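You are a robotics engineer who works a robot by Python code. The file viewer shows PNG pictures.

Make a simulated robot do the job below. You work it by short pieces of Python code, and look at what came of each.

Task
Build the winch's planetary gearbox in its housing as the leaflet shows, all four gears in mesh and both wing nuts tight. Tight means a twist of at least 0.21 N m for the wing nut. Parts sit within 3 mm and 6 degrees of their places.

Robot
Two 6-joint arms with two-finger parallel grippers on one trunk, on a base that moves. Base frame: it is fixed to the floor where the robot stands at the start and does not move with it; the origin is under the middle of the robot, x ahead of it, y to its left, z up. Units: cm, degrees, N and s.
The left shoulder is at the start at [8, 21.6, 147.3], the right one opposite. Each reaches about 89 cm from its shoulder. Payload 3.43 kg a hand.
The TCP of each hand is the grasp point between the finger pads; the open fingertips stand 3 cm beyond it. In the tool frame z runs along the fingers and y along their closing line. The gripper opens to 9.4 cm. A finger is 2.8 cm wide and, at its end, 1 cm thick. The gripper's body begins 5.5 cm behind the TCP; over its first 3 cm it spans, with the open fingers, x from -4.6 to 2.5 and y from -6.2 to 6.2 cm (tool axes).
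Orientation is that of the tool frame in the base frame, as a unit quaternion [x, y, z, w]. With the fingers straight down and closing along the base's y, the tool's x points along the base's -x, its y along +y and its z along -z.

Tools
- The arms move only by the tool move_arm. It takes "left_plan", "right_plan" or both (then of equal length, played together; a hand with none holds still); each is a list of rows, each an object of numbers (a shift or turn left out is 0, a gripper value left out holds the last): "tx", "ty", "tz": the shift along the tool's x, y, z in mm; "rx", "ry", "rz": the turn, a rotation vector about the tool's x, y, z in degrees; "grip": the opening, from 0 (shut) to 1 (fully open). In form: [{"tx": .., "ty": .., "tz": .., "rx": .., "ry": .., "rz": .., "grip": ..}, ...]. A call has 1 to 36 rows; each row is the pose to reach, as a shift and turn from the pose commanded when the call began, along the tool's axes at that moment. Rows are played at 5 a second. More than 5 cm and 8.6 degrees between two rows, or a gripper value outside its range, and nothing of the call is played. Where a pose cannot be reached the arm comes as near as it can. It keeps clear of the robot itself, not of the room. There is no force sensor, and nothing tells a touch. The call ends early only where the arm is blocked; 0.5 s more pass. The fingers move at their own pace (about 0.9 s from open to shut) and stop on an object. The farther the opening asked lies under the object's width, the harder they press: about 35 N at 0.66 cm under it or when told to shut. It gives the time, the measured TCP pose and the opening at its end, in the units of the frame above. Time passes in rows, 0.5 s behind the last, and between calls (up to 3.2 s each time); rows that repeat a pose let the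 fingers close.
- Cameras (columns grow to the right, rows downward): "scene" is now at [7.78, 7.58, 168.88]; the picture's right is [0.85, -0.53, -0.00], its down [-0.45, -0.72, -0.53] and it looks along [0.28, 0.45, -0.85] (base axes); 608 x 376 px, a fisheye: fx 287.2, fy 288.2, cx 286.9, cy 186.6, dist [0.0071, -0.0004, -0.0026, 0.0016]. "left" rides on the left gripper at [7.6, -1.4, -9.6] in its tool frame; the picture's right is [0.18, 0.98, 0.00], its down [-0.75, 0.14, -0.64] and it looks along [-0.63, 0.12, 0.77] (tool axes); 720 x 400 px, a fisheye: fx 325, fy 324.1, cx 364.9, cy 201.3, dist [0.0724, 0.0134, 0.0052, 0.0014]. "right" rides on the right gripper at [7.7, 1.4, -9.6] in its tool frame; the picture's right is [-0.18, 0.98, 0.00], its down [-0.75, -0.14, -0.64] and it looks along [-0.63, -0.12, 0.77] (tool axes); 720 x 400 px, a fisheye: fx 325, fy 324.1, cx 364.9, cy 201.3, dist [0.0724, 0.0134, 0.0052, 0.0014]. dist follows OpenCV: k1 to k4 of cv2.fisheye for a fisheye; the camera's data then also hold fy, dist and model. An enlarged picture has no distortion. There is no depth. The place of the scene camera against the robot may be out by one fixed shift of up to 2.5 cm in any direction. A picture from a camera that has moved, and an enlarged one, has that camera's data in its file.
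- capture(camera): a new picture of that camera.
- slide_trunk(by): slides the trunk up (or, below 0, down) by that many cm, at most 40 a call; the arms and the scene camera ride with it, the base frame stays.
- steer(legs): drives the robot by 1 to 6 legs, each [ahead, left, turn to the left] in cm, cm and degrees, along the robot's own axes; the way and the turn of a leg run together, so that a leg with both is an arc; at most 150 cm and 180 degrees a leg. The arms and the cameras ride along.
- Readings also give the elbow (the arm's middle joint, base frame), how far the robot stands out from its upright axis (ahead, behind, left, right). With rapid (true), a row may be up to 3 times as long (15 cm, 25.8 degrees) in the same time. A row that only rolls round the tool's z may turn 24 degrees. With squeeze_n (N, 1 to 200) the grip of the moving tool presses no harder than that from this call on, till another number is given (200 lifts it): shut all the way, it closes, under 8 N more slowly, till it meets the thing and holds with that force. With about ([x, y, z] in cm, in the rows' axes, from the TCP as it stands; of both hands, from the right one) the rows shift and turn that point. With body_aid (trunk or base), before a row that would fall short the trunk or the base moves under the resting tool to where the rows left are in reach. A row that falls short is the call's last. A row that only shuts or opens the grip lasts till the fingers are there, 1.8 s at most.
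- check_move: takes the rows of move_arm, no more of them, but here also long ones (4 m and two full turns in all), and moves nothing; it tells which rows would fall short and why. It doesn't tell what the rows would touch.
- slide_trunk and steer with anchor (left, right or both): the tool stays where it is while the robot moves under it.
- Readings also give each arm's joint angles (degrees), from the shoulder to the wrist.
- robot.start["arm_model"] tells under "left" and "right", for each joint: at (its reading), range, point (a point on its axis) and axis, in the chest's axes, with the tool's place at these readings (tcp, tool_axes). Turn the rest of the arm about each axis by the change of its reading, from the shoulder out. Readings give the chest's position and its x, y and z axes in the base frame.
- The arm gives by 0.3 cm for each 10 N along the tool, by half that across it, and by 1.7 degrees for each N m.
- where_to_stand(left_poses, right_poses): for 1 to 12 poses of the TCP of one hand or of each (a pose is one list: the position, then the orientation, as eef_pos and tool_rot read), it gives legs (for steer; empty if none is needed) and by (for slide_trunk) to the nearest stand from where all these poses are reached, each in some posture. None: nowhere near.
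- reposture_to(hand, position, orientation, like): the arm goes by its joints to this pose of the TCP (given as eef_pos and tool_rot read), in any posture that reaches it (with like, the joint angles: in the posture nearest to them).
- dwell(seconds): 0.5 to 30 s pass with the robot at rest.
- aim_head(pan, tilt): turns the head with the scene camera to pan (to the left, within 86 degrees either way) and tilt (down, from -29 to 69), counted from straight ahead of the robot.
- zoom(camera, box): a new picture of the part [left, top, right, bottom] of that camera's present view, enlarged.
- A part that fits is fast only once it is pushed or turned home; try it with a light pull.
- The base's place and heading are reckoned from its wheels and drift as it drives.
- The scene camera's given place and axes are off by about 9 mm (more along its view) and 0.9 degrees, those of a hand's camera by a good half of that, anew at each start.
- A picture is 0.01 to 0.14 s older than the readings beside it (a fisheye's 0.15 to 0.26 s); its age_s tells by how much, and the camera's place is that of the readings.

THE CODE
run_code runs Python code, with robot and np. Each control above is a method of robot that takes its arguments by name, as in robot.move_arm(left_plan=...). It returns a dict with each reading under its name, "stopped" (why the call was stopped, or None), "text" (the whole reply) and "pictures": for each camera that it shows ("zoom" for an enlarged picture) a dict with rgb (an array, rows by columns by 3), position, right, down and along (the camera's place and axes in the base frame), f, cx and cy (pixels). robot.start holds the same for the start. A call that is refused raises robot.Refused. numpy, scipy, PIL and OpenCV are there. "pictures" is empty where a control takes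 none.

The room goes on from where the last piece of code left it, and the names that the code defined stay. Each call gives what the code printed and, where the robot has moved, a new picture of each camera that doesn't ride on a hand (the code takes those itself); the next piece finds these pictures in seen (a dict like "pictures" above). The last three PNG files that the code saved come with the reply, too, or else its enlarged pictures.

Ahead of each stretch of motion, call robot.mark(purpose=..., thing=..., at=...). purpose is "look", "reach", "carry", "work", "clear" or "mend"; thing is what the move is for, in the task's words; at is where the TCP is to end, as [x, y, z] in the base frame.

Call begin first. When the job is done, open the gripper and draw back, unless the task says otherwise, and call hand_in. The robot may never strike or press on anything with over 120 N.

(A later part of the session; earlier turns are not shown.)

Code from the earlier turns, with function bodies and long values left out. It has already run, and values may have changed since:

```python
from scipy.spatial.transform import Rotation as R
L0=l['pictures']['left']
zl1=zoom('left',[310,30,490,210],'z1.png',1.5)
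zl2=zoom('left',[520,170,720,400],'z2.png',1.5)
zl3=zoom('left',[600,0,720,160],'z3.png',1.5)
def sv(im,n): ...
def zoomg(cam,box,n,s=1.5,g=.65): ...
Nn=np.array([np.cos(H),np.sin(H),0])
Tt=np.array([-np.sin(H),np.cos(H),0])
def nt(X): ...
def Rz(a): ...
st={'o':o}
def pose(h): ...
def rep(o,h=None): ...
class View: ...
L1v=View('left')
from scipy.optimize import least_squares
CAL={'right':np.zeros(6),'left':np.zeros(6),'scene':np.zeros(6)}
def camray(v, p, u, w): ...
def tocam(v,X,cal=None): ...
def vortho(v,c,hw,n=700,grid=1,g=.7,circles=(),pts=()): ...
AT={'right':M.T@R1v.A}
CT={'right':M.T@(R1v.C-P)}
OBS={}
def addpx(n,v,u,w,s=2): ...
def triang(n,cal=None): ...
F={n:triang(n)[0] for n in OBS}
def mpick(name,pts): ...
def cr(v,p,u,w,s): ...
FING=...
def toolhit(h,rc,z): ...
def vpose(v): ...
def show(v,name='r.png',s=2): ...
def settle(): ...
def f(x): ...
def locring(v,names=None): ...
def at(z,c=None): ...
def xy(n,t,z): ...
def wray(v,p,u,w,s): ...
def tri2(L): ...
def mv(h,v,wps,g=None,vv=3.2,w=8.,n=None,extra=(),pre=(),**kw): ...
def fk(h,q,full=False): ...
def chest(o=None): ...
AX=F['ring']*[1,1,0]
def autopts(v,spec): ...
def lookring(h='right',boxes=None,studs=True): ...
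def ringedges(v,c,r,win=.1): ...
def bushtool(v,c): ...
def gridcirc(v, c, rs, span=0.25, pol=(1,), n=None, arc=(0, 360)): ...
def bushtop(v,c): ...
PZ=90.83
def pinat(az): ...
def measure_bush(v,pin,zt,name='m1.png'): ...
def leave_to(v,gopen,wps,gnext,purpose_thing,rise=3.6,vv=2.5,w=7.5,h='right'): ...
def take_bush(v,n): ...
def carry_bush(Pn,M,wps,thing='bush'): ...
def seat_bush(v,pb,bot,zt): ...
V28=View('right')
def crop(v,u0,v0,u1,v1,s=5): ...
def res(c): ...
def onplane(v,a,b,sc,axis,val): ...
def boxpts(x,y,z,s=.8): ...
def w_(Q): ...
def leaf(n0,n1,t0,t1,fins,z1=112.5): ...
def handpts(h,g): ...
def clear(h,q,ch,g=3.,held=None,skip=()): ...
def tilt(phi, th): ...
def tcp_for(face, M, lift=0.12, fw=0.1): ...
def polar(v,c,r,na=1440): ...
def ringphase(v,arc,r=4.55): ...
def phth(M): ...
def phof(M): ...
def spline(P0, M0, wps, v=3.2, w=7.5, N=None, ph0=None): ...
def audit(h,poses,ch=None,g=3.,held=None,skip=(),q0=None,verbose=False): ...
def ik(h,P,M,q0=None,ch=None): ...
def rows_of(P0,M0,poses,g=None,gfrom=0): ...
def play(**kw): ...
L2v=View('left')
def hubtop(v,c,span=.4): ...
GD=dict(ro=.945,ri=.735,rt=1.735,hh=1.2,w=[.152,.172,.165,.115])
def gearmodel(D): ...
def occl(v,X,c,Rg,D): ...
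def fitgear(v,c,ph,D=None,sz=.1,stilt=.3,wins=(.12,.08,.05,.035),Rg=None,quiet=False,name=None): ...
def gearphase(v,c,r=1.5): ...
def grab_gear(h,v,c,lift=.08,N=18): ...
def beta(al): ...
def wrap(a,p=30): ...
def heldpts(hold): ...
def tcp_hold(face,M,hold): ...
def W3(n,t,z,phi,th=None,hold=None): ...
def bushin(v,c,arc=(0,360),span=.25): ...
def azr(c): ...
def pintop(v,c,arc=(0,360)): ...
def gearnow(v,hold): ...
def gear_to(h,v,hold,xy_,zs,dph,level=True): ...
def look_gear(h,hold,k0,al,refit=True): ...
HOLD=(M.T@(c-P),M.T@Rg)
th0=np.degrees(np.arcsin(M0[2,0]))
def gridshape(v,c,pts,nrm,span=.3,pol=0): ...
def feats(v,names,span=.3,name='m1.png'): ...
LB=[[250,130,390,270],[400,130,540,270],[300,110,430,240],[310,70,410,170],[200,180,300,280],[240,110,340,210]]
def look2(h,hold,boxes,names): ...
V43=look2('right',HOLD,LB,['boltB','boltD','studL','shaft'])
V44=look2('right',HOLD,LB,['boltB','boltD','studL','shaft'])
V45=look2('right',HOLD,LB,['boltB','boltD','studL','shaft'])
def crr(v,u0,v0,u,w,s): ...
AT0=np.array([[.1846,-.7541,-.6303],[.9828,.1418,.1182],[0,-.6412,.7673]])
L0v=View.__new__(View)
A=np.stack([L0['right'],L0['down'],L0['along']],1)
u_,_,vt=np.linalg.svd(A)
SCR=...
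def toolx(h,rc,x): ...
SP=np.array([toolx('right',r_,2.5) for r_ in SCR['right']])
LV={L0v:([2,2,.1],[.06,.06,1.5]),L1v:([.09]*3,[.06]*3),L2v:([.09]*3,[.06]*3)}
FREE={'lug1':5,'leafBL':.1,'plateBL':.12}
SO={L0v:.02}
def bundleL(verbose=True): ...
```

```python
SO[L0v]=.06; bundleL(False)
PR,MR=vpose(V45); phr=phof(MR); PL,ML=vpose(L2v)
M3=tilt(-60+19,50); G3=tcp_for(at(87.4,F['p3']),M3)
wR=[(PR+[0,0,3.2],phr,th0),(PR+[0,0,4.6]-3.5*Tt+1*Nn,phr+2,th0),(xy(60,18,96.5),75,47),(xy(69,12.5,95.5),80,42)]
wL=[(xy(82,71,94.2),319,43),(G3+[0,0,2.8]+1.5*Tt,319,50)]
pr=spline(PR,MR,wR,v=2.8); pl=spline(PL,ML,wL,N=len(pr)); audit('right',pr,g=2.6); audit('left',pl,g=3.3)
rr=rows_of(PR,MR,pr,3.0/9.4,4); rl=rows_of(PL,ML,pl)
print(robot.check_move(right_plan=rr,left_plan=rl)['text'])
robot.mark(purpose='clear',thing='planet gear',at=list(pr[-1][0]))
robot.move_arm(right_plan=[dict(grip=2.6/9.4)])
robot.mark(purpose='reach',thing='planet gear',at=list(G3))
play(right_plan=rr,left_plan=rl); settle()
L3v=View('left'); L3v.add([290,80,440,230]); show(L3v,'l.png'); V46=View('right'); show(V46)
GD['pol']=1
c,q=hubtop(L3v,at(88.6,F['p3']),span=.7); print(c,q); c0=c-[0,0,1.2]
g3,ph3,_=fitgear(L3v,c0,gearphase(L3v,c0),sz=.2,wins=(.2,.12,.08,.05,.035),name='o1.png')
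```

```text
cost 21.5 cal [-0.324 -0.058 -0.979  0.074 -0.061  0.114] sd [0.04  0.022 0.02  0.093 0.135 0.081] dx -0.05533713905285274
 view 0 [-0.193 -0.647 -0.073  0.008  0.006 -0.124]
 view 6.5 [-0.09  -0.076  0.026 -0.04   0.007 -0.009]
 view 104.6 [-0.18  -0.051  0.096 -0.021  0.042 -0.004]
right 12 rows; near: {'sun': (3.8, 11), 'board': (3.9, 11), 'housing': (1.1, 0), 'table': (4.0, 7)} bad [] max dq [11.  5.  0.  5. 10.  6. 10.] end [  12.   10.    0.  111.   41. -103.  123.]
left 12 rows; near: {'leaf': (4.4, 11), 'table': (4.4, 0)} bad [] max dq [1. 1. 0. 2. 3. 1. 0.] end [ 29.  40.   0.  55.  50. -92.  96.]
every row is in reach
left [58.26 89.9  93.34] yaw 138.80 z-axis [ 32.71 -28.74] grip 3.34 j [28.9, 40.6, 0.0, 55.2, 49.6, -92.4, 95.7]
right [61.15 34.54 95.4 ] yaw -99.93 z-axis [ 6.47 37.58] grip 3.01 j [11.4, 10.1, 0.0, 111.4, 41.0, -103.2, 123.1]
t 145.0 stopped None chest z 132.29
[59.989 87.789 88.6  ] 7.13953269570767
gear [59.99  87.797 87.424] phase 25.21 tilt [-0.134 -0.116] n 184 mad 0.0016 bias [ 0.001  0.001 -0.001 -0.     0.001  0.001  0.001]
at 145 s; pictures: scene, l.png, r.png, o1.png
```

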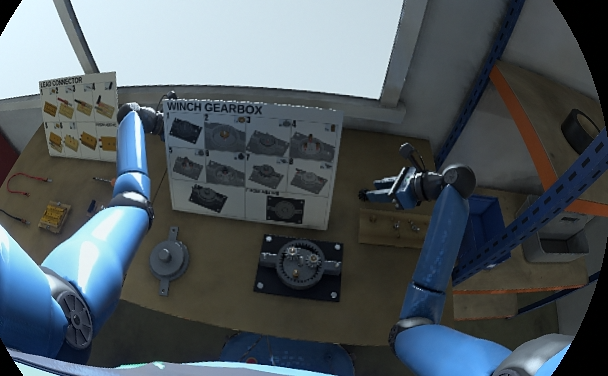

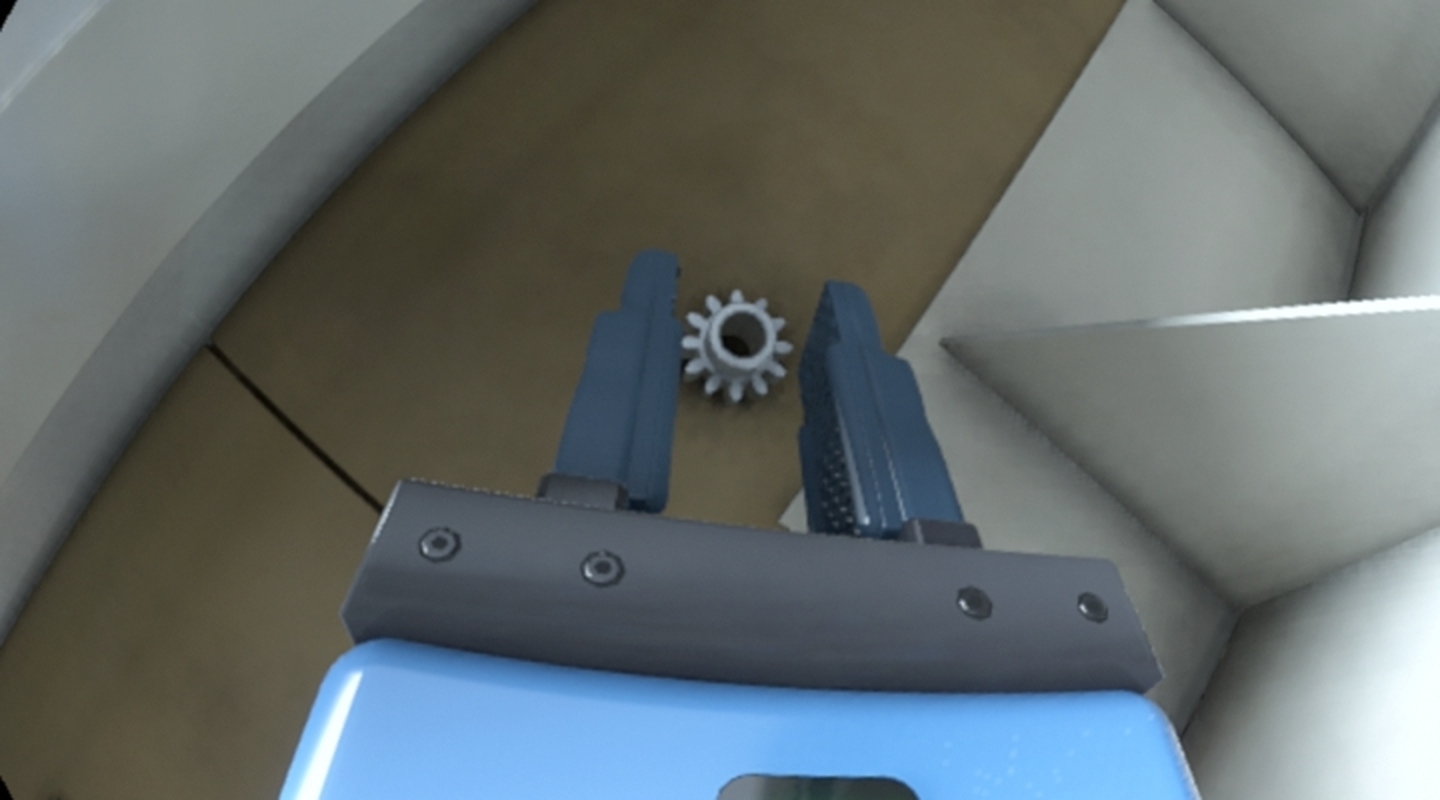

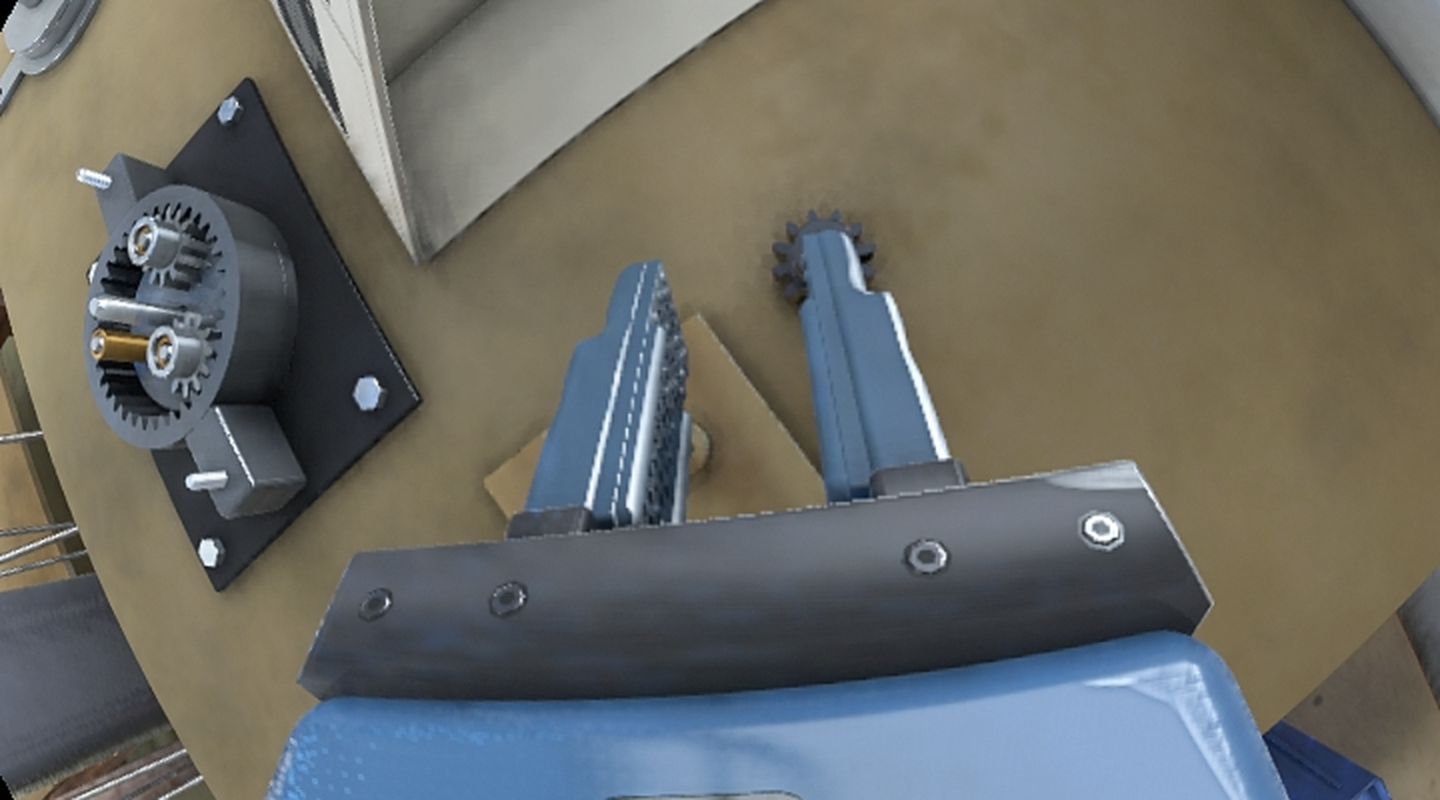

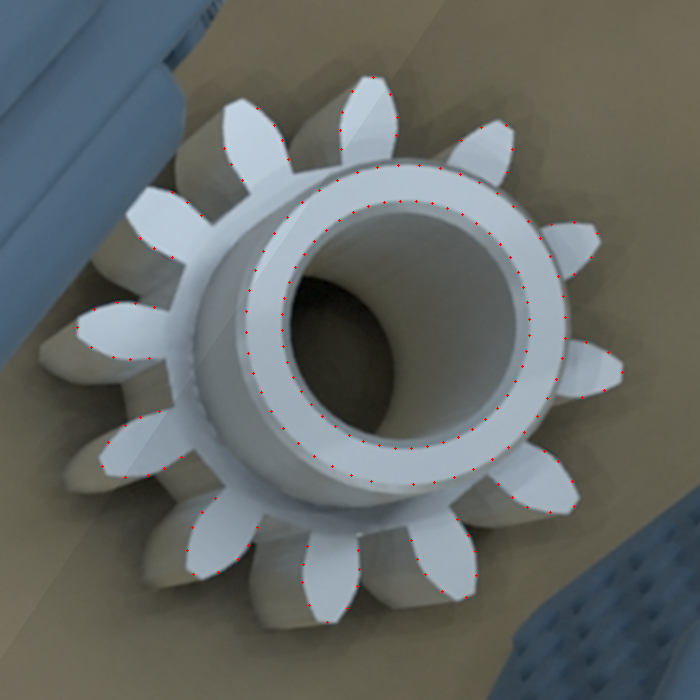

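```python
P0,M0=vpose(L3v); PH3=326; M3=tilt(PH3,50); G3=tcp_for(g3,M3,lift=.2)
ps=spline(P0,M0,[(G3+[0,0,1.1]+.3*Tt,PH3-1,50),(G3,PH3,50)],v=.9,w=4); audit('left',ps,g=3.3)
play(left_plan=rows_of(P0,M0,ps)); settle()
GL=[[290,90,440,240]]
L4v=View('left',False,GL)
P,M=vpose(L4v); c,ph,Rg=fitgear(L4v,g3,ph3,sz=.2,wins=(.25,.15,.08,.05,.035),name='o1.png'); print('face in tool',M.T@(c-P),'corner above face',(P+M@[-1.4,0,3.08]-c))
assert np.median(abs(st['e']))<.03 and np.linalg.norm(P+M@[-1.4,0,3.08]-c)<.5
pA=pinat(186.3)
T,M=grab_gear('left',L4v,c)
q0=M.T@(c-T)
L5v=View('left',False,GL); P,M=vpose(L5v)
c,ph,Rg=fitgear(L5v,P+M@q0,ph,sz=.2,stilt=3,wins=(.2,.12,.08,.05,.035),name='o2.png'); print('face in tool',M.T@(c-P),'corner',(P+M@[-1.4,0,3.08]-c))
HOLD=(M.T@(c-P),M.T@Rg)
P0,M0=P,M; phi0=phof(M0)%360; th0=np.degrees(np.arcsin(M0[2,0])); alpha=-53.7
phiB=phi0+wrap(beta(alpha)-ph)-30; pB=pinat(alpha+240); nB=nt(pB); print(phi0,phiB-360-19,nB)
wps=[W3(85,67.5,90.3,phi0),W3(81,73.5,92,phi0-3),W3(70,74,93.5,phi0-12),W3(58,72,94,phi0-20),W3(51.5,60,94.2,phi0-28),W3(48.5,42,94,phiB+2),W3(nB[0]-.2,nB[1]+1.8,93.8,phiB),W3(nB[0],nB[1],92.9,phiB)]
ps=spline(P0,M0,wps,v=3.2); audit('left',ps,g=2,held=heldpts(HOLD),verbose=True)
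print(robot.check_move(left_plan=rows_of(P0,M0,ps+[(ps[-1][0]-[0,0,3.2],ps[-1][1])]))['text'])
```

```text
left 5 rows; near: {'leaf': (3.1, 4), 'table': (1.7, 4)} bad [] max dq [0. 2. 0. 3. 0. 2. 2.] end [ 28.  35.   0.  60.  49. -85. 100.]
left [58.74 88.73 90.66] yaw 146.04 z-axis [ 36.5  -24.68] grip 3.34 j [27.6, 35.1, 0.0, 59.7, 49.4, -85.2, 100.3]
t 146.8 stopped None chest z 132.29
gear [60.06  87.851 87.474] phase 25.24 tilt [-0.169 -0.199] n 169 mad 0.0012 bias [ 0.001  0.001 -0.002  0.001  0.001  0.001 -0.002]
face in tool [-1.507  0.125  3.166] corner above face [0.072 0.102 0.138]
left [58.61 88.62 90.57] yaw 146.08 z-axis [ 36.54 -24.59] grip 1.93 j [27.7, 34.8, 0.0, 60.3, 49.4, -85.4, 100.5]
t 148.9 stopped None chest z 132.29
left [58.54 88.59 91.77] yaw 146.08 z-axis [ 36.54 -24.59] grip 1.93 j [27.7, 34.7, 0.0, 62.5, 49.3, -86.8, 102.1]
t 150.0 stopped None chest z 132.29
gear [60.075 87.73  88.569] phase 25.11 tilt [-0.146 -0.328] n 73 mad 0.0014 bias [ 0.001  0.001  0.    -0.002 -0.002 -0.001 -0.   ]
face in tool [-1.375 -0.028  3.219] corner [-0.117  0.045  0.07 ]
326.05773630672917 -94.49120644977637 [47.919 31.226 90.83 ]
0 [84.422 66.136 92.366] [ 29.  37.   0.  60.  49. -87. 101.] {'leaf': 4.0, 'table': 1.8}
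1 [83.967 68.938 93.483] [ 31.  39.   0.  59.  50. -90. 100.] {'table': 3.0}
2 [82.765 71.95  94.298] [ 35.  41.   0.  57.  50. -93.  97.] {'table': 3.8}
3 [80.804 74.427 94.951] [ 38.  41.   0.  57.  51. -97.  95.] {}
4 [78.177 75.26  95.499] [  40.   39.    0.   62.   51. -102.   94.] {}
5 [75.07  75.518 96.   ] [  42.   36.    0.   68.   52. -107.   94.] {}
6 [71.789 75.499 96.405] [  44.   33.    0.   73.   53. -113.   93.] {}
7 [68.619 75.414 96.662] [  46.   30.    0.   79.   54. -118.   92.] {}
8 [65.124 75.352 96.835] [  49.   27.    0.   84.   56. -123.   92.] {}
9 [61.574 75.082 96.97 ] [  51.   24.    0.   89.   57. -128.   91.] {}
10 [58.664 74.324 97.072] [  53.   21.    0.   94.   58. -131.   91.] {}
11 [56.927 72.798 97.146] [  53.   19.    0.   98.   59. -134.   91.] {'cover': 3.6}
12 [55.356 70.431 97.212] [  53.   15.    0.  104.   61. -136.   92.] {'cover': 1.9}
13 [53.764 67.513 97.268] [  51.   11.    0.  110.   63. -137.   94.] {'cover': 1.6}
14 [52.308 64.369 97.306] [  49.    7.    0.  115.   64. -138.   96.] {'cover': 1.7}
15 [51.141 61.325 97.319] [  47.    3.    0.  120.   65. -138.   98.] {'cover': 1.7}
16 [50.317 58.345 97.308] [  44.   -0.    0.  124.   65. -137.   99.] {'cover': 1.7}
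17 [49.748 55.277 97.283] [  39.   -3.    0.  127.   65. -135.  100.] {'cover': 1.8}
18 [49.353 52.152 97.246] [  34.   -6.    0.  130.   64. -133.  102.] {'table': 4.0}
19 [49.056 49.001 97.202] [  28.   -8.    0.  132.   64. -130.  103.] {}
20 [48.777 45.853 97.154] [  22.  -10.    0.  133.   62. -127.  105.] {'housing': 3.8}
21 [48.441 42.731 97.107] [  15.  -12.    0.  135.   61. -123.  108.] {'housing': 1.6}
22 [48.082 39.546 97.068] [   8.  -13.    0.  136.   59. -118.  111.] {'housing': 1.3}
23 [47.842 36.408 96.998] [   1.  -13.    0.  136.   56. -113.  114.] {'housing': 2.6}
24 [47.861 33.914 96.706] [  -5.  -13.    0.  135.   54. -109.  116.] {'housing': 1.2}
25 [48.015 32.813 96.019] [  -8.  -13.    0.  134.   53. -106.  117.] {'housing': 0.6}
left 26 rows; near: {'leaf': (4.0, 0), 'leaf2': (5.9, 3), 'housing': (0.6, 25), 'cover': (1.6, 13), 'drv': (5.3, 7), 'table': (1.8, 0)} bad [(7, array([  46.,   30.,    0.,   79.,   54., -118.,   92.]), np.float64(0.0)), (8, array([  49.,   27.,    0.,   84.,   56., -123.,   92.]), np.float64(0.0)), (9, array([  51.,   24.,    0.,   89.,   57., -128.,   91.]), np.float64(0.0)), (10, array([  53.,   21.,    0.,   94.,   58., -131.,   91.]), np.float64(0.0)), (11, array([  53.,   19.,    0.,   98.,   59., -134.,   91.]), np.float64(0.0)), (12, array([  53.,   15.,    0.,  104.,   61., -136.,   92.]), np.float64(0.0)), (13, array([  51.,   11.,    0.,  110.,   63., -137.,   94.]), np.float64(0.0)), (14, array([  49.,    7.,    0.,  115.,   64., -138.,   96.]), np.float64(0.0)), (15, array([  47.,    3.,    0.,  120.,   65., -138.,   98.]), np.float64(0.0)), (16, array([  44.,   -0.,    0.,  124.,   65., -137.,   99.]), np.float64(0.0)), (17, array([  39.,   -3.,    0.,  127.,   65., -135.,  100.]), np.float64(0.0)), (18, array([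  34.,   -6.,    0.,  130.,   64., -133.,  102.]), np.float64(0.0)), (19, array([  28.,   -8.,    0.,  132.,   64., -130.,  103.]), np.float64(0.0)), (20, array([  22.,  -10.,    0.,  133.,   62., -127.,  105.]), np.float64(0.0)), (21, array([  15.,  -12.,    0.,  135.,   61., -123.,  108.]), np.float64(0.0)), (22, array([   8.,  -13.,    0.,  136.,   59., -118.,  111.]), np.float64(0.0))] max dq [7. 4. 0. 6. 2. 6. 3.] end [  -8.  -13.    0.  134.   53. -106.  117.]
left hand would fall short: row 8, 9, 10, 11, 12, 13, 14, 15, 16, 17, 18, 19, 20, 21, 22, 23, 24, 25, 26, 27 (row 8: joint 5 at its end (1 is at the shoulder); short by 1.8 cm and 1.0 degrees; another posture of the arm reaches the last pose; with body_aid the robot looks for a place from which the rows are in reach)
at 151 s; pictures: scene, o1.png, o2.png
```

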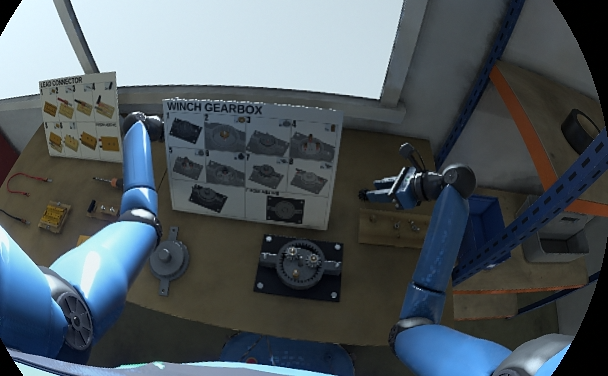

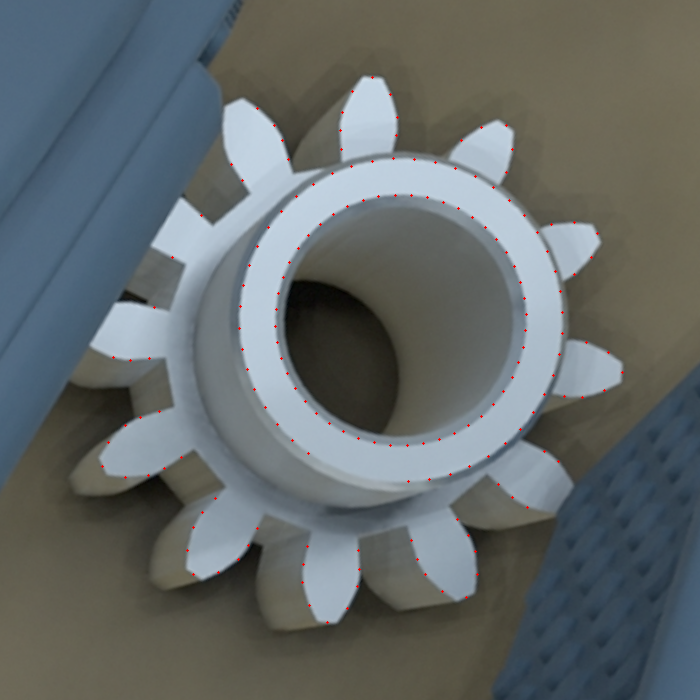

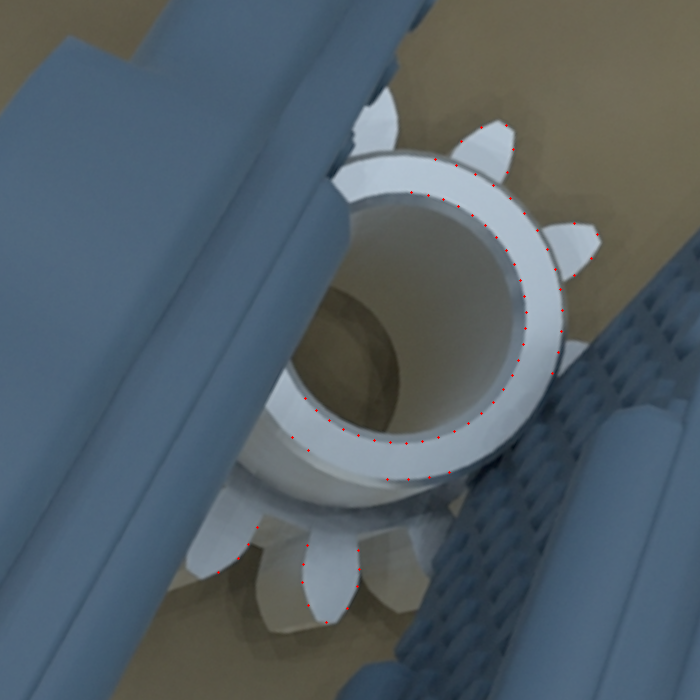

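```python
wps=[W3(85,67.5,90.3,phi0),W3(81,73.5,91.8,phi0+3),W3(71,74,92.8,phi0+12),W3(58.5,71.5,93.6,phi0+24),W3(54,58,93.8,phi0+13),W3(50,44,93.9,phi0-17),W3(48.3,37,93.9,phiB+9),W3(nB[0]-.2,nB[1]+1.8,93.7,phiB+1),W3(nB[0],nB[1],92.9,phiB)]
ps=spline(P0,M0,wps,v=3.2); audit('left',ps,g=2,held=heldpts(HOLD),verbose=True)
print(robot.check_move(left_plan=rows_of(P0,M0,ps+[(ps[-1][0]-[0,0,3.2],ps[-1][1])]))['text'])
```

```text
0 [84.429 66.173 92.394] [ 29.  37.   0.  60.  49. -87. 101.] {'leaf': 4.0, 'table': 1.9}
1 [83.938 69.023 93.506] [ 32.  39.   0.  59.  50. -90. 100.] {'table': 3.0}
2 [82.602 72.074 94.264] [ 35.  39.   0.  59.  50. -92.  99.] {'table': 3.7}
3 [80.465 74.463 94.828] [ 38.  38.   0.  63.  50. -95. 100.] {}
4 [77.672 75.177 95.232] [ 40.  33.   0.  71.  51. -97. 103.] {}
5 [74.409 75.278 95.552] [  43.   28.    0.   81.   51. -100.  106.] {}
6 [71.06  75.102 95.82 ] [  45.   22.    0.   90.   51. -102.  110.] {'cover': 3.6}
7 [67.736 74.932 96.066] [  48.   17.    0.   98.   52. -103.  112.] {'cover': 3.4}
8 [63.883 74.748 96.307] [  51.   12.    0.  106.   52. -105.  115.] {'cover': 3.3}
9 [60.238 74.242 96.519] [  55.    7.    0.  113.   53. -106.  117.] {'cover': 3.7}
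10 [57.677 73.096 96.673] [  57.    3.    0.  119.   53. -107.  118.] {}
11 [56.685 71.037 96.756] [  57.   -1.    0.  123.   53. -107.  119.] {'cover': 3.7}
12 [55.748 68.232 96.813] [  55.   -4.    0.  127.   53. -107.  119.] {'cover': 2.7, 'table': 4.0}
13 [54.688 65.001 96.857] [  53.   -8.    0.  131.   53. -107.  118.] {'cover': 1.8}
14 [53.607 61.651 96.893] [  51.  -12.    0.  135.   54. -108.  118.] {'cover': 1.3}
15 [52.604 58.483 96.924] [  47.  -16.    0.  137.   54. -108.  117.] {'cover': 1.3}
16 [51.73  55.411 96.956] [  43.  -18.    0.  139.   54. -109.  116.] {'cover': 1.3}
17 [50.954 52.307 96.985] [  38.  -19.    0.  140.   55. -110.  115.] {'cover': 3.5}
18 [50.242 49.186 97.008] [  32.  -19.    0.  140.   55. -111.  114.] {}
19 [49.556 46.062 97.019] [  25.  -19.    0.  140.   55. -111.  113.] {'housing': 3.8}
20 [48.896 42.933 97.019] [  17.  -19.    0.  140.   55. -111.  114.] {'housing': 1.2}
21 [48.331 39.784 97.019] [   9.  -17.    0.  139.   55. -111.  115.] {'housing': 1.0}
22 [47.896 36.589 96.968] [   1.  -15.    0.  137.   55. -110.  116.] {'housing': 2.5}
23 [47.825 33.961 96.643] [  -5.  -14.    0.  135.   54. -108.  117.] {'housing': 1.2}
24 [48.015 32.813 96.019] [  -8.  -13.    0.  134.   53. -106.  117.] {'housing': 0.6}
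left 25 rows; near: {'leaf': (4.0, 0), 'housing': (0.6, 24), 'cover': (1.3, 15), 'drv': (5.0, 7), 'table': (1.9, 0)} bad [] max dq [ 8.  5.  0. 10.  1.  3.  4.] end [  -8.  -13.    0.  134.   53. -106.  117.]
left hand would fall short: row 16, 17, 18, 19, 20, 21, 22, 23, 24, 25, 26 (row 16: the arm would meet the robot's body; short by 2.3 cm and 2.0 degrees; another posture of the arm reaches the last pose; with body_aid the robot looks for a place from which the rows are in reach)
at 151 s; pictures: scene
```

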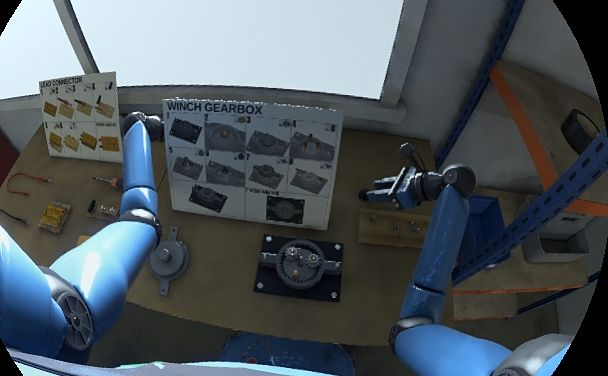

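```python
wps=[W3(85,67.5,90.3,phi0),W3(81,73.5,91.8,phi0+3),W3(71,74,92.8,phi0+12),W3(61.5,71.5,93.2,phi0+20),W3(59.5,60,93.3,phi0+9),W3(57.5,47,93.6,phi0-13),W3(51.5,37.5,93.9,phiB+11),W3(nB[0],nB[1]+1.8,93.7,phiB+1),W3(nB[0],nB[1],92.9,phiB)]
ps=spline(P0,M0,wps,v=3.2); audit('left',ps,g=2,held=heldpts(HOLD),verbose=True)
ck=robot.check_move(left_plan=rows_of(P0,M0,ps+[(ps[-1][0]-[0,0,3.2],ps[-1][1])]))['text']; print(ck)
```

```text
0 [84.43  66.147 92.382] [ 29.  37.   0.  60.  49. -87. 101.] {'leaf': 4.0, 'table': 1.9}
1 [83.96  68.952 93.484] [ 31.  39.   0.  59.  50. -90. 100.] {'table': 3.0}
2 [82.678 71.943 94.235] [ 35.  39.   0.  59.  50. -92.  99.] {'table': 3.7}
3 [80.613 74.372 94.8  ] [ 38.  38.   0.  62.  50. -95. 100.] {}
4 [77.905 75.157 95.212] [ 40.  34.   0.  71.  51. -97. 102.] {}
5 [74.711 75.314 95.551] [  42.   28.    0.   80.   51. -100.  106.] {}
6 [71.413 75.151 95.814] [  45.   23.    0.   89.   51. -101.  110.] {'cover': 3.7}
7 [68.198 74.901 96.002] [  47.   18.    0.   97.   52. -103.  112.] {'cover': 3.4}
8 [64.472 74.499 96.156] [  51.   13.    0.  105.   52. -105.  114.] {'cover': 3.2}
9 [61.308 73.556 96.271] [  53.    8.    0.  112.   53. -106.  116.] {'cover': 3.4}
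10 [59.946 71.672 96.331] [  53.    4.    0.  117.   53. -106.  117.] {'leaf': 3.2, 'cover': 3.8}
11 [59.364 68.853 96.361] [  51.    1.    0.  120.   53. -106.  118.] {'leaf': 2.1}
12 [58.903 65.534 96.381] [  48.   -2.    0.  123.   53. -107.  118.] {'leaf': 2.5}
13 [58.483 62.155 96.407] [  44.   -4.    0.  126.   53. -107.  118.] {'leaf': 2.9, 'table': 4.0}
14 [58.114 58.998 96.452] [  40.   -6.    0.  128.   53. -107.  118.] {'leaf': 3.3, 'table': 4.0}
15 [57.929 55.815 96.52 ] [  35.   -7.    0.  129.   54. -108.  118.] {'leaf': 3.6, 'table': 4.0}
16 [57.699 52.651 96.602] [  30.   -7.    0.  129.   54. -108.  117.] {'leaf': 3.9, 'table': 4.0}
17 [57.17  49.589 96.687] [  25.   -7.    0.  130.   54. -109.  117.] {'table': 4.0}
18 [56.111 46.7   96.777] [  21.   -8.    0.  131.   54. -109.  117.] {}
19 [54.578 43.958 96.89 ] [  16.  -10.    0.  133.   55. -110.  117.] {'housing': 3.4}
20 [52.81  41.309 96.986] [  11.  -11.    0.  134.   55. -110.  117.] {'housing': 1.0}
21 [51.028 38.698 97.018] [   6.  -12.    0.  135.   55. -110.  117.] {'housing': 1.0}
22 [48.924 36.208 96.938] [   0.  -13.    0.  136.   55. -110.  116.] {'housing': 2.1}
23 [47.882 33.985 96.641] [  -5.  -13.    0.  135.   54. -108.  117.] {'housing': 1.2}
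24 [48.015 32.813 96.019] [  -8.  -13.    0.  134.   53. -106.  117.] {'housing': 0.6}
left 25 rows; near: {'leaf': (2.1, 11), 'housing': (0.6, 24), 'cover': (3.2, 8), 'drv': (5.0, 7), 'table': (1.9, 0)} bad [] max dq [ 6.  5.  0. 10.  1.  3.  4.] end [  -8.  -13.    0.  134.   53. -106.  117.]
every row is in reach
at 151 s; pictures: scene
```

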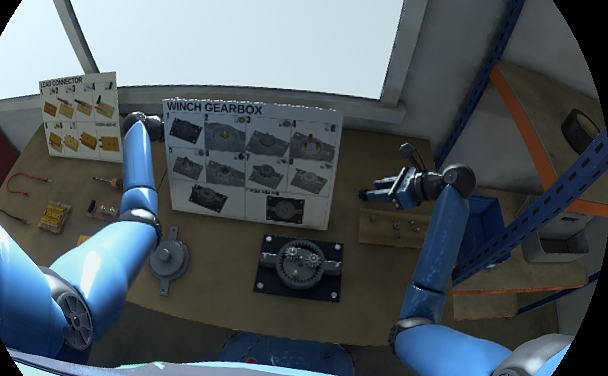

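```python
wps[3]=W3(60.5,72.3,93.4,phi0+20); wps[4]=W3(58.8,60,93.4,phi0+9)
ps=spline(P0,M0,wps,v=3.0); audit('left',ps,g=2,held=heldpts(HOLD))
robot.mark(purpose='carry',thing='planet gear',at=list(ps[-1][0]))
play(left_plan=rows_of(P0,M0,ps)); settle()
L6v=View('left'); L6v.add(GL[0]); show(L6v,'l.png'); locring(L6v,[])
feats(L6v,['boltA','boltB','boltC','studR','shaft'])
sv(vortho(L6v,at(90.67),7,1000,1,pts=[pinat(alpha+k*120) for k in range(3)]+[F['shaft'],F['studL'],F['studR']]),'o1.png')
```

```text
left 27 rows; near: {'leaf': (3.2, 13), 'housing': (0.6, 26), 'cover': (3.3, 9), 'drv': (4.9, 7), 'table': (1.8, 0)} bad [] max dq [5. 5. 0. 9. 1. 3. 3.] end [  -8.  -13.    0.  134.   53. -106.  117.]
left [34.61 46.47 96.19] yaw 104.68 z-axis [ 11.13 -42.64] grip 1.93 j [-8.0, -13.6, 0.0, 134.4, 52.8, -106.0, 117.2]
t 156.5 stopped None chest z 132.29
loc d [-0.159  0.078 -0.044  0.003  0.022 -0.001] sd [0.018 0.018 0.01 ] cost 2.7 TCP [34.523 46.503 96.13 ] yaw 104.74 tilt [ 11.107 -42.566] reading [34.62 46.48 96.19]
ring pts 129
[21 20  2  0  1 10  0 11 20  6 17 21]
  boltA [ 0.    -0.015  0.   ] 3.98
  boltB [-0.3    0.285  0.   ] 2.35
  boltC [-0.06  0.01  0.  ] 4.46
  studR [-0.045 -0.015  0.   ] 2.73
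  shaft [0.12 0.01 0.  ] 1.93
at 157 s; pictures: scene, l.png, m1.png, o1.png
```

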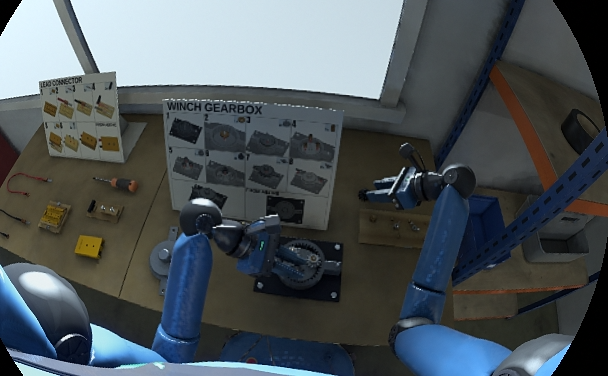

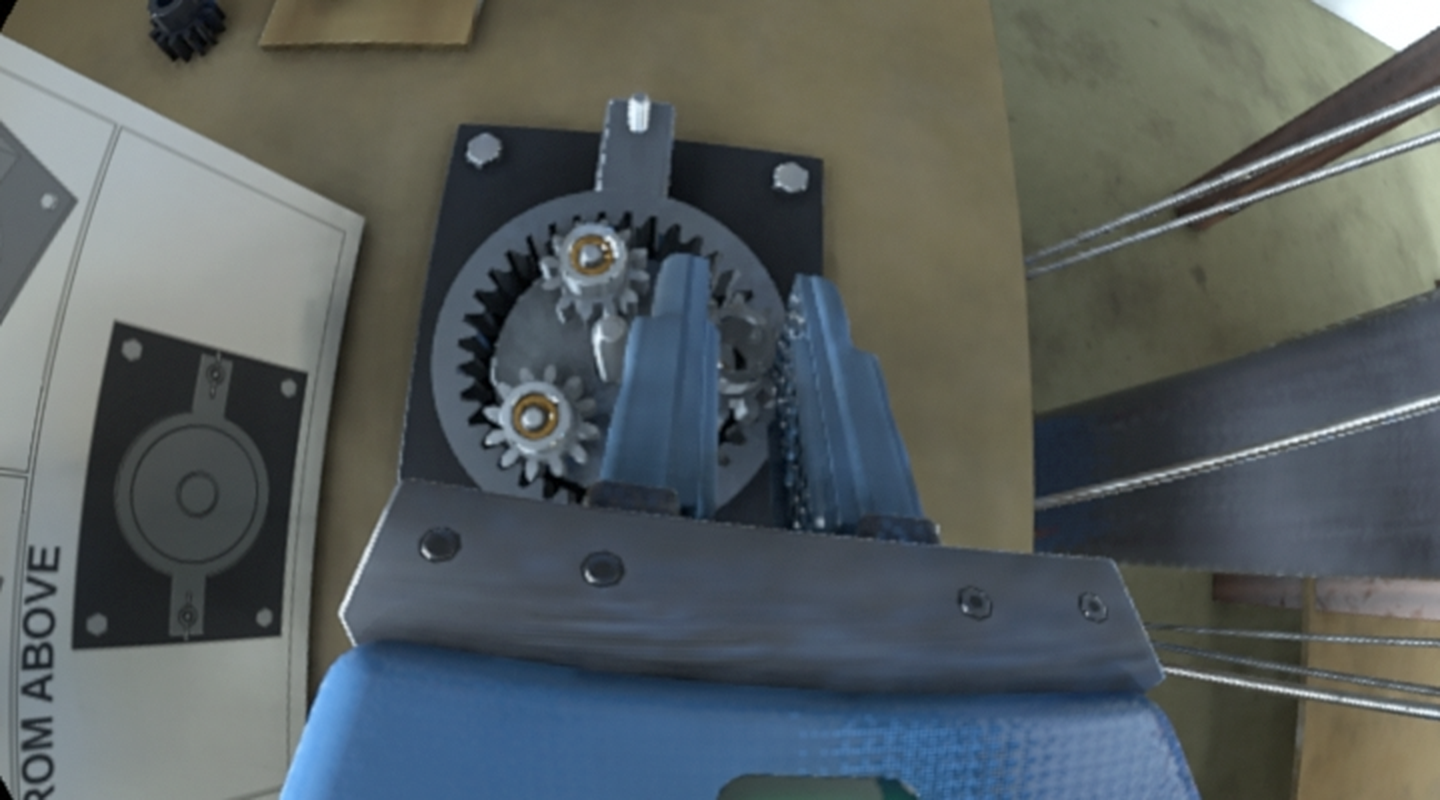

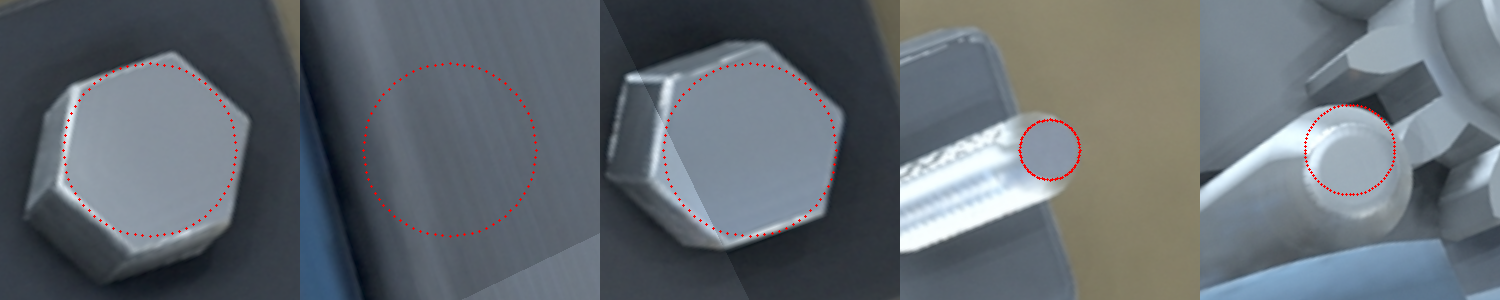

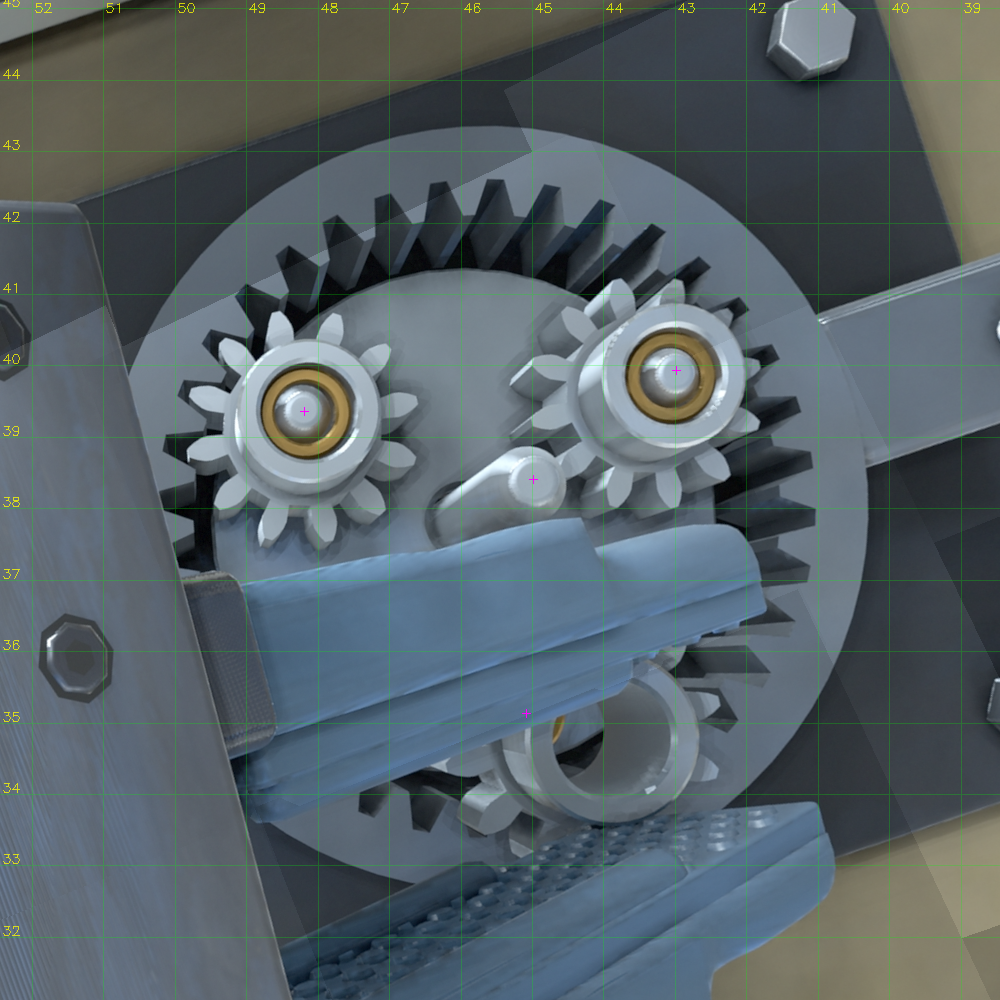

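```python
OBS['boltB'].pop(L6v); OBS['shaft'].pop(L6v)
NL=['boltA','boltC','studR']; locring(L6v,NL)
pa,_=pintop(L6v,pinat(alpha)); pc_,_=pintop(L6v,pinat(alpha+120)); ba,_=bushin(L6v,pa,span=.1); bc,_=bushin(L6v,pc_,span=.1)
print(azr(pa),azr(pc_),azr(ba),azr(bc),np.linalg.norm(pa-pc_))
pbv=pa+Rz(60)@(pc_-pa); print('pin B',pbv,azr(pbv),'carrier centre',(pa+pc_+pbv)/3-AX)
GD['pol']=1
for b in (ba,bc): fitgear(L6v,at(89.77,b),14,sz=.1,wins=(.12,.08,.05,.035))
GD['pol']=0; P,M=vpose(L6v)
c,ph,Rg=fitgear(L6v,P+M@HOLD[0],None,Rg=M@HOLD[1],sz=.03,stilt=1,wins=(.06,.04,.03),name='o1.png'); print(M.T@(c-P),HOLD[0],gearnow(L6v,HOLD)[:2])
locring(V46,[]); print('from right cam',[azr(bushin(V46,pinat(alpha+120*k),span=.2)[0]) for k in range(3)])
```

```text
loc d [-0.153  0.073 -0.055 -0.015  0.05   0.14 ] sd [0.016 0.016 0.01 ] cost 16.2 TCP [34.53  46.492 96.12 ] yaw 104.89 tilt [ 11.194 -42.55 ] reading [34.62 46.48 96.19]
ring pts 128
[20 20  3  0  0 11  0 11 20  5 18 20]
(-55.09, 2.973) (66.7, 3.024) (-54.12, 2.953) (65.84, 2.983) 5.239186650219728
pin B [35.056 45.187 90.83 ] (-175.01, 3.079) carrier centre [-0.057  0.024 90.83 ]
gear [39.77  43.194 90.009] phase 14.38 tilt [ 0.217 -0.8  ] n 126 mad 0.0086 bias [ 0.018  0.029 -0.001  0.003  0.002 -0.001 -0.001]
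gear [39.303 48.157 89.862] phase 13.20 tilt [-0.199 -0.075] n 165 mad 0.0020 bias [0.001 0.001 0.001 0.001 0.001 0.001 0.001]
gear [34.954 44.956 92.998] phase 13.99 tilt [-0.231 -0.177] n 65 mad 0.0025 bias [ 0.013  0.003  0.003 -0.    -0.003 -0.002 -0.001]
[-1.377 -0.025  3.223] [-1.375 -0.028  3.219] (array([34.957, 44.959, 93.003]), np.float64(13.93722369382462))
loc d [-0.001  0.047  0.029 -0.039  0.034 -0.003] sd [0.015 0.023 0.022] cost 3.9 TCP [61.202 34.471 95.363] yaw -99.96 tilt [ 6.529 37.627] reading [61.13 34.55 95.39]
ring pts 137
[13 12 20 13  4  0  2 13 11 12 21 16]
from right cam [(-54.15, 2.921), (66.81, 2.999), (-174.88, 3.014)]
at 157 s; pictures: o1.png
```

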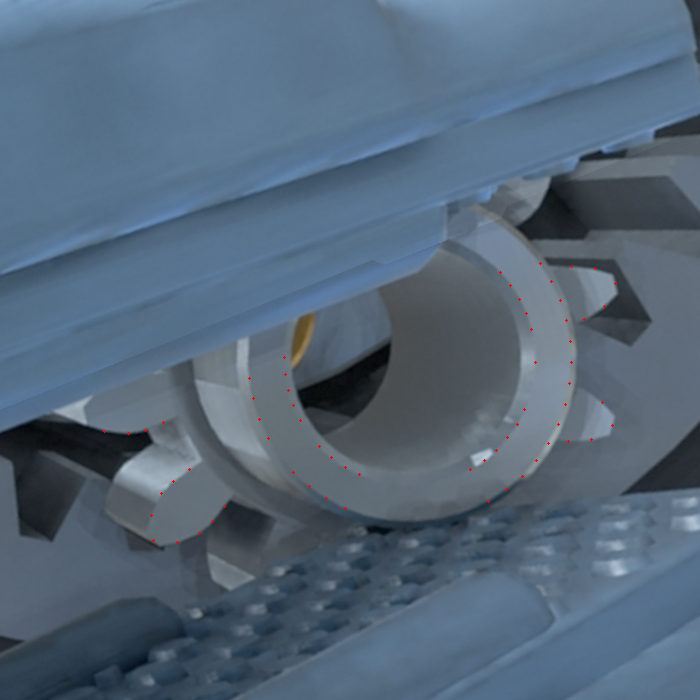

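```python
LV[L6v]=([.09]*3,[.06]*3)
cam0=tocam(L6v,c); bundleL(False); locring(L6v,NL)
P,M=vpose(L6v); c,ph,Rg=fitgear(L6v,P+M@HOLD[0],None,Rg=M@HOLD[1],sz=.05,stilt=.4,wins=(.06,.04,.03)); HOLD=(M.T@(c-P),M.T@Rg)
tB=pinat(-174.8)
gear_to('left',L6v,HOLD,tB,[91.2,90.9],wrap(beta(-174.8)-ph)); settle()
LBL=[[200,40,340,180],[200,150,340,290],[310,50,450,190],[310,120,440,250]]
L7v=look2('left',HOLD,LBL,NL); print('err',(tB-gearnow(L7v,HOLD)[0])[:2])
```

```text
cost 24.0 cal [-0.356 -0.063 -0.975  0.05   0.057  0.061] sd [0.031 0.02  0.019 0.085 0.1   0.066] dx -0.07754553350473863
 view 0 [-0.2   -0.644 -0.072  0.007  0.005 -0.223]
 view 6.5 [-0.12  -0.121  0.041 -0.048  0.01  -0.026]
 view 104.6 [-0.185 -0.038  0.089 -0.018  0.041 -0.008]
 view 157.0 [-0.09   0.034 -0.105  0.008  0.04   0.02 ]
loc d [-0.148  0.071 -0.044 -0.009  0.018  0.117] sd [0.016 0.016 0.01 ] cost 13.6 TCP [34.541 46.492 96.13 ] yaw 104.86 tilt [ 11.197 -42.551] reading [34.62 46.48 96.19]
ring pts 135
[20 20  3  0  0 11  0 11 20  9 21 20]
gear [34.963 44.957 93.003] phase 13.99 tilt [-0.104 -0.178] n 65 mad 0.0024 bias [ 0.004  0.002  0.001 -0.    -0.002 -0.002 -0.001]
left [34.76 46.77 95.54] yaw 106.55 z-axis [ 12.6  -42.37] grip 1.93 j [-7.2, -14.5, 0.0, 134.0, 52.5, -104.4, 116.5]
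t 157.7 stopped None chest z 132.29
  boltA [ 0.295 -0.2    0.   ] 4.42
  boltC [ 0.18 -0.16  0.  ] 5.1
  studR [ 0.225 -0.17   0.   ] 2.42
loc d [-0.209  0.076 -0.089  0.039  0.086  0.139] sd [0.016 0.015 0.01 ] cost 17.1 TCP [34.676 46.866 95.58 ] yaw 106.56 tilt [ 12.583 -42.414] reading [34.75 46.76 95.55]
ring pts 125
[21 20  9  0  0  6  0  6 20  6 16 21]
held [35.154 45.326 92.464] (-177.51, 2.972) bottom 90.96 phase 15.69 beta there 21.18 tilt [-0.297  0.156]
 refit shift [-0.003 -0.001  0.004] dphase -0.07 tilt [-0.373  0.249]
err [-0.018 -0.143]
at 158 s; pictures: scene, m1.png, o1.png
```

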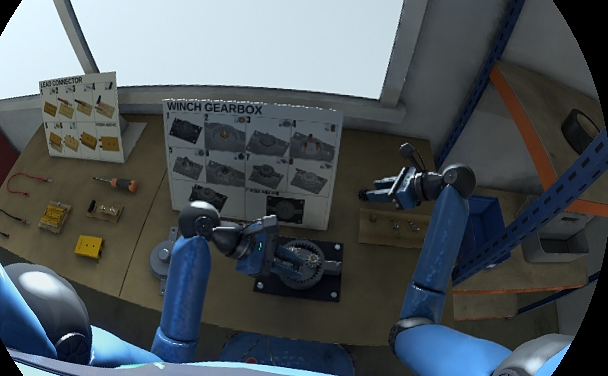

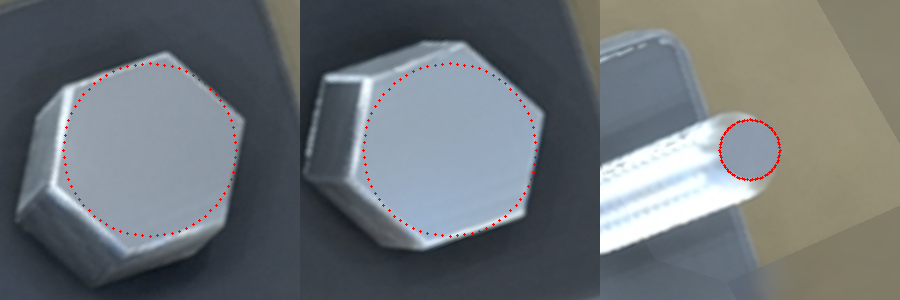

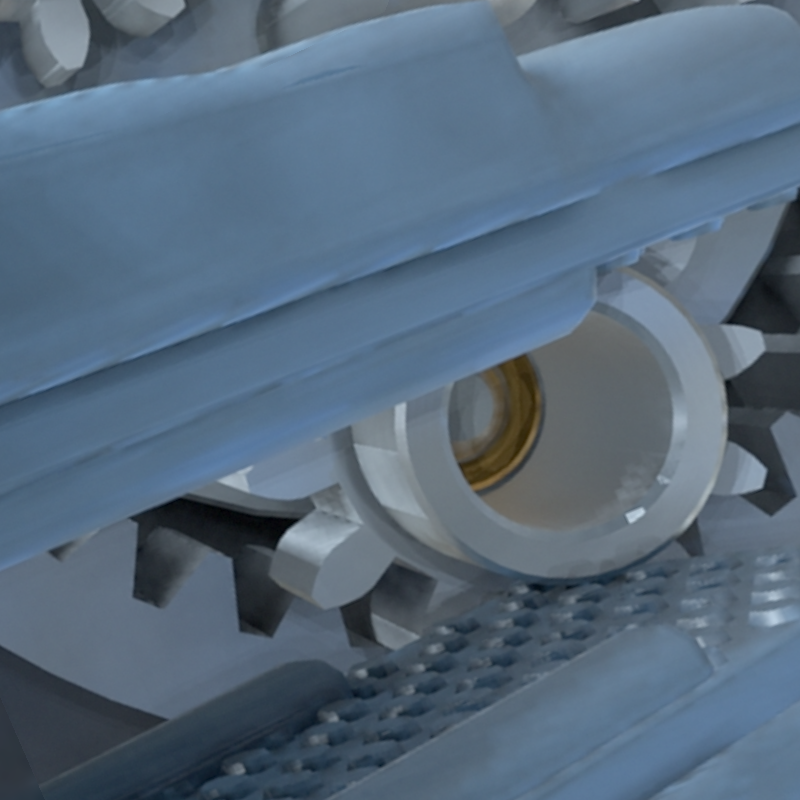

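```python
import inspect
print(HOLD); print(LBL,NL); print(tB)
print(rep(st['o']))
```

```text
(array([-1.381, -0.022,  3.225]), array([[ 0.331, -0.546,  0.77 ],
       [-0.858, -0.513,  0.005],
       [ 0.392, -0.662, -0.639]]))
[[200, 40, 340, 180], [200, 150, 340, 290], [310, 50, 450, 190], [310, 120, 440, 250]] ['boltA', 'boltC', 'studR']
[35.136 45.183 90.83 ]
left [34.75 46.76 95.55] yaw 106.46 z-axis [ 12.56 -42.37] grip 1.93 j [-7.2, -14.5, 0.0, 134.0, 52.5, -104.4, 116.5]
right [61.12 34.54 95.4 ] yaw -100.07 z-axis [ 6.66 37.57] grip 3.01 j [11.4, 10.0, 0.0, 111.5, 41.0, -103.1, 123.1]
t 158.2 stopped None chest z 132.29
None
at 158 s; pictures: none, as the robot has not moved
```

```python
robot.mark(purpose='carry',thing='third planet gear',at=list(map(float,tcp_hold(at(89.8,tB),pose('left')[1],HOLD))))
gear_to('left',L7v,HOLD,tB,[90.9,90.75,90.45,90.1],0,level=False); settle()
L8v=look2('left',HOLD,LBL,NL)
zoomg('left',[220,60,480,260],'z.png')
```

```text
left [34.58 46.65 94.84] yaw 106.59 z-axis [ 12.67 -42.31] grip 1.93 j [-7.5, -15.3, 0.0, 132.9, 52.0, -103.0, 115.1]
t 159.4 stopped None chest z 132.29
  boltA [ 0.26 -0.28  0.  ] 4.62
  boltC [ 0.11 -0.21  0.  ] 4.29
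  studR [ 0.165 -0.25   0.   ] 2.14
loc d [-0.153  0.133 -0.122  0.008  0.113  0.207] sd [0.016 0.015 0.011] cost 27.4 TCP [34.615 46.705 94.664] yaw 106.52 tilt [ 12.566 -42.387] reading [34.59 46.66 94.83]
ring pts 119
[20 20  8  0  0  4  0  5 20  4 17 21]
held [35.093 45.168 91.546] (-174.58, 3.044) bottom 90.05 phase 15.65 beta there 15.32 tilt [-0.325  0.097]
 refit shift [-0.002  0.     0.006] dphase -0.06 tilt [-0.365  0.206]
at 160 s; pictures: scene, m1.png, o1.png, z.png
```

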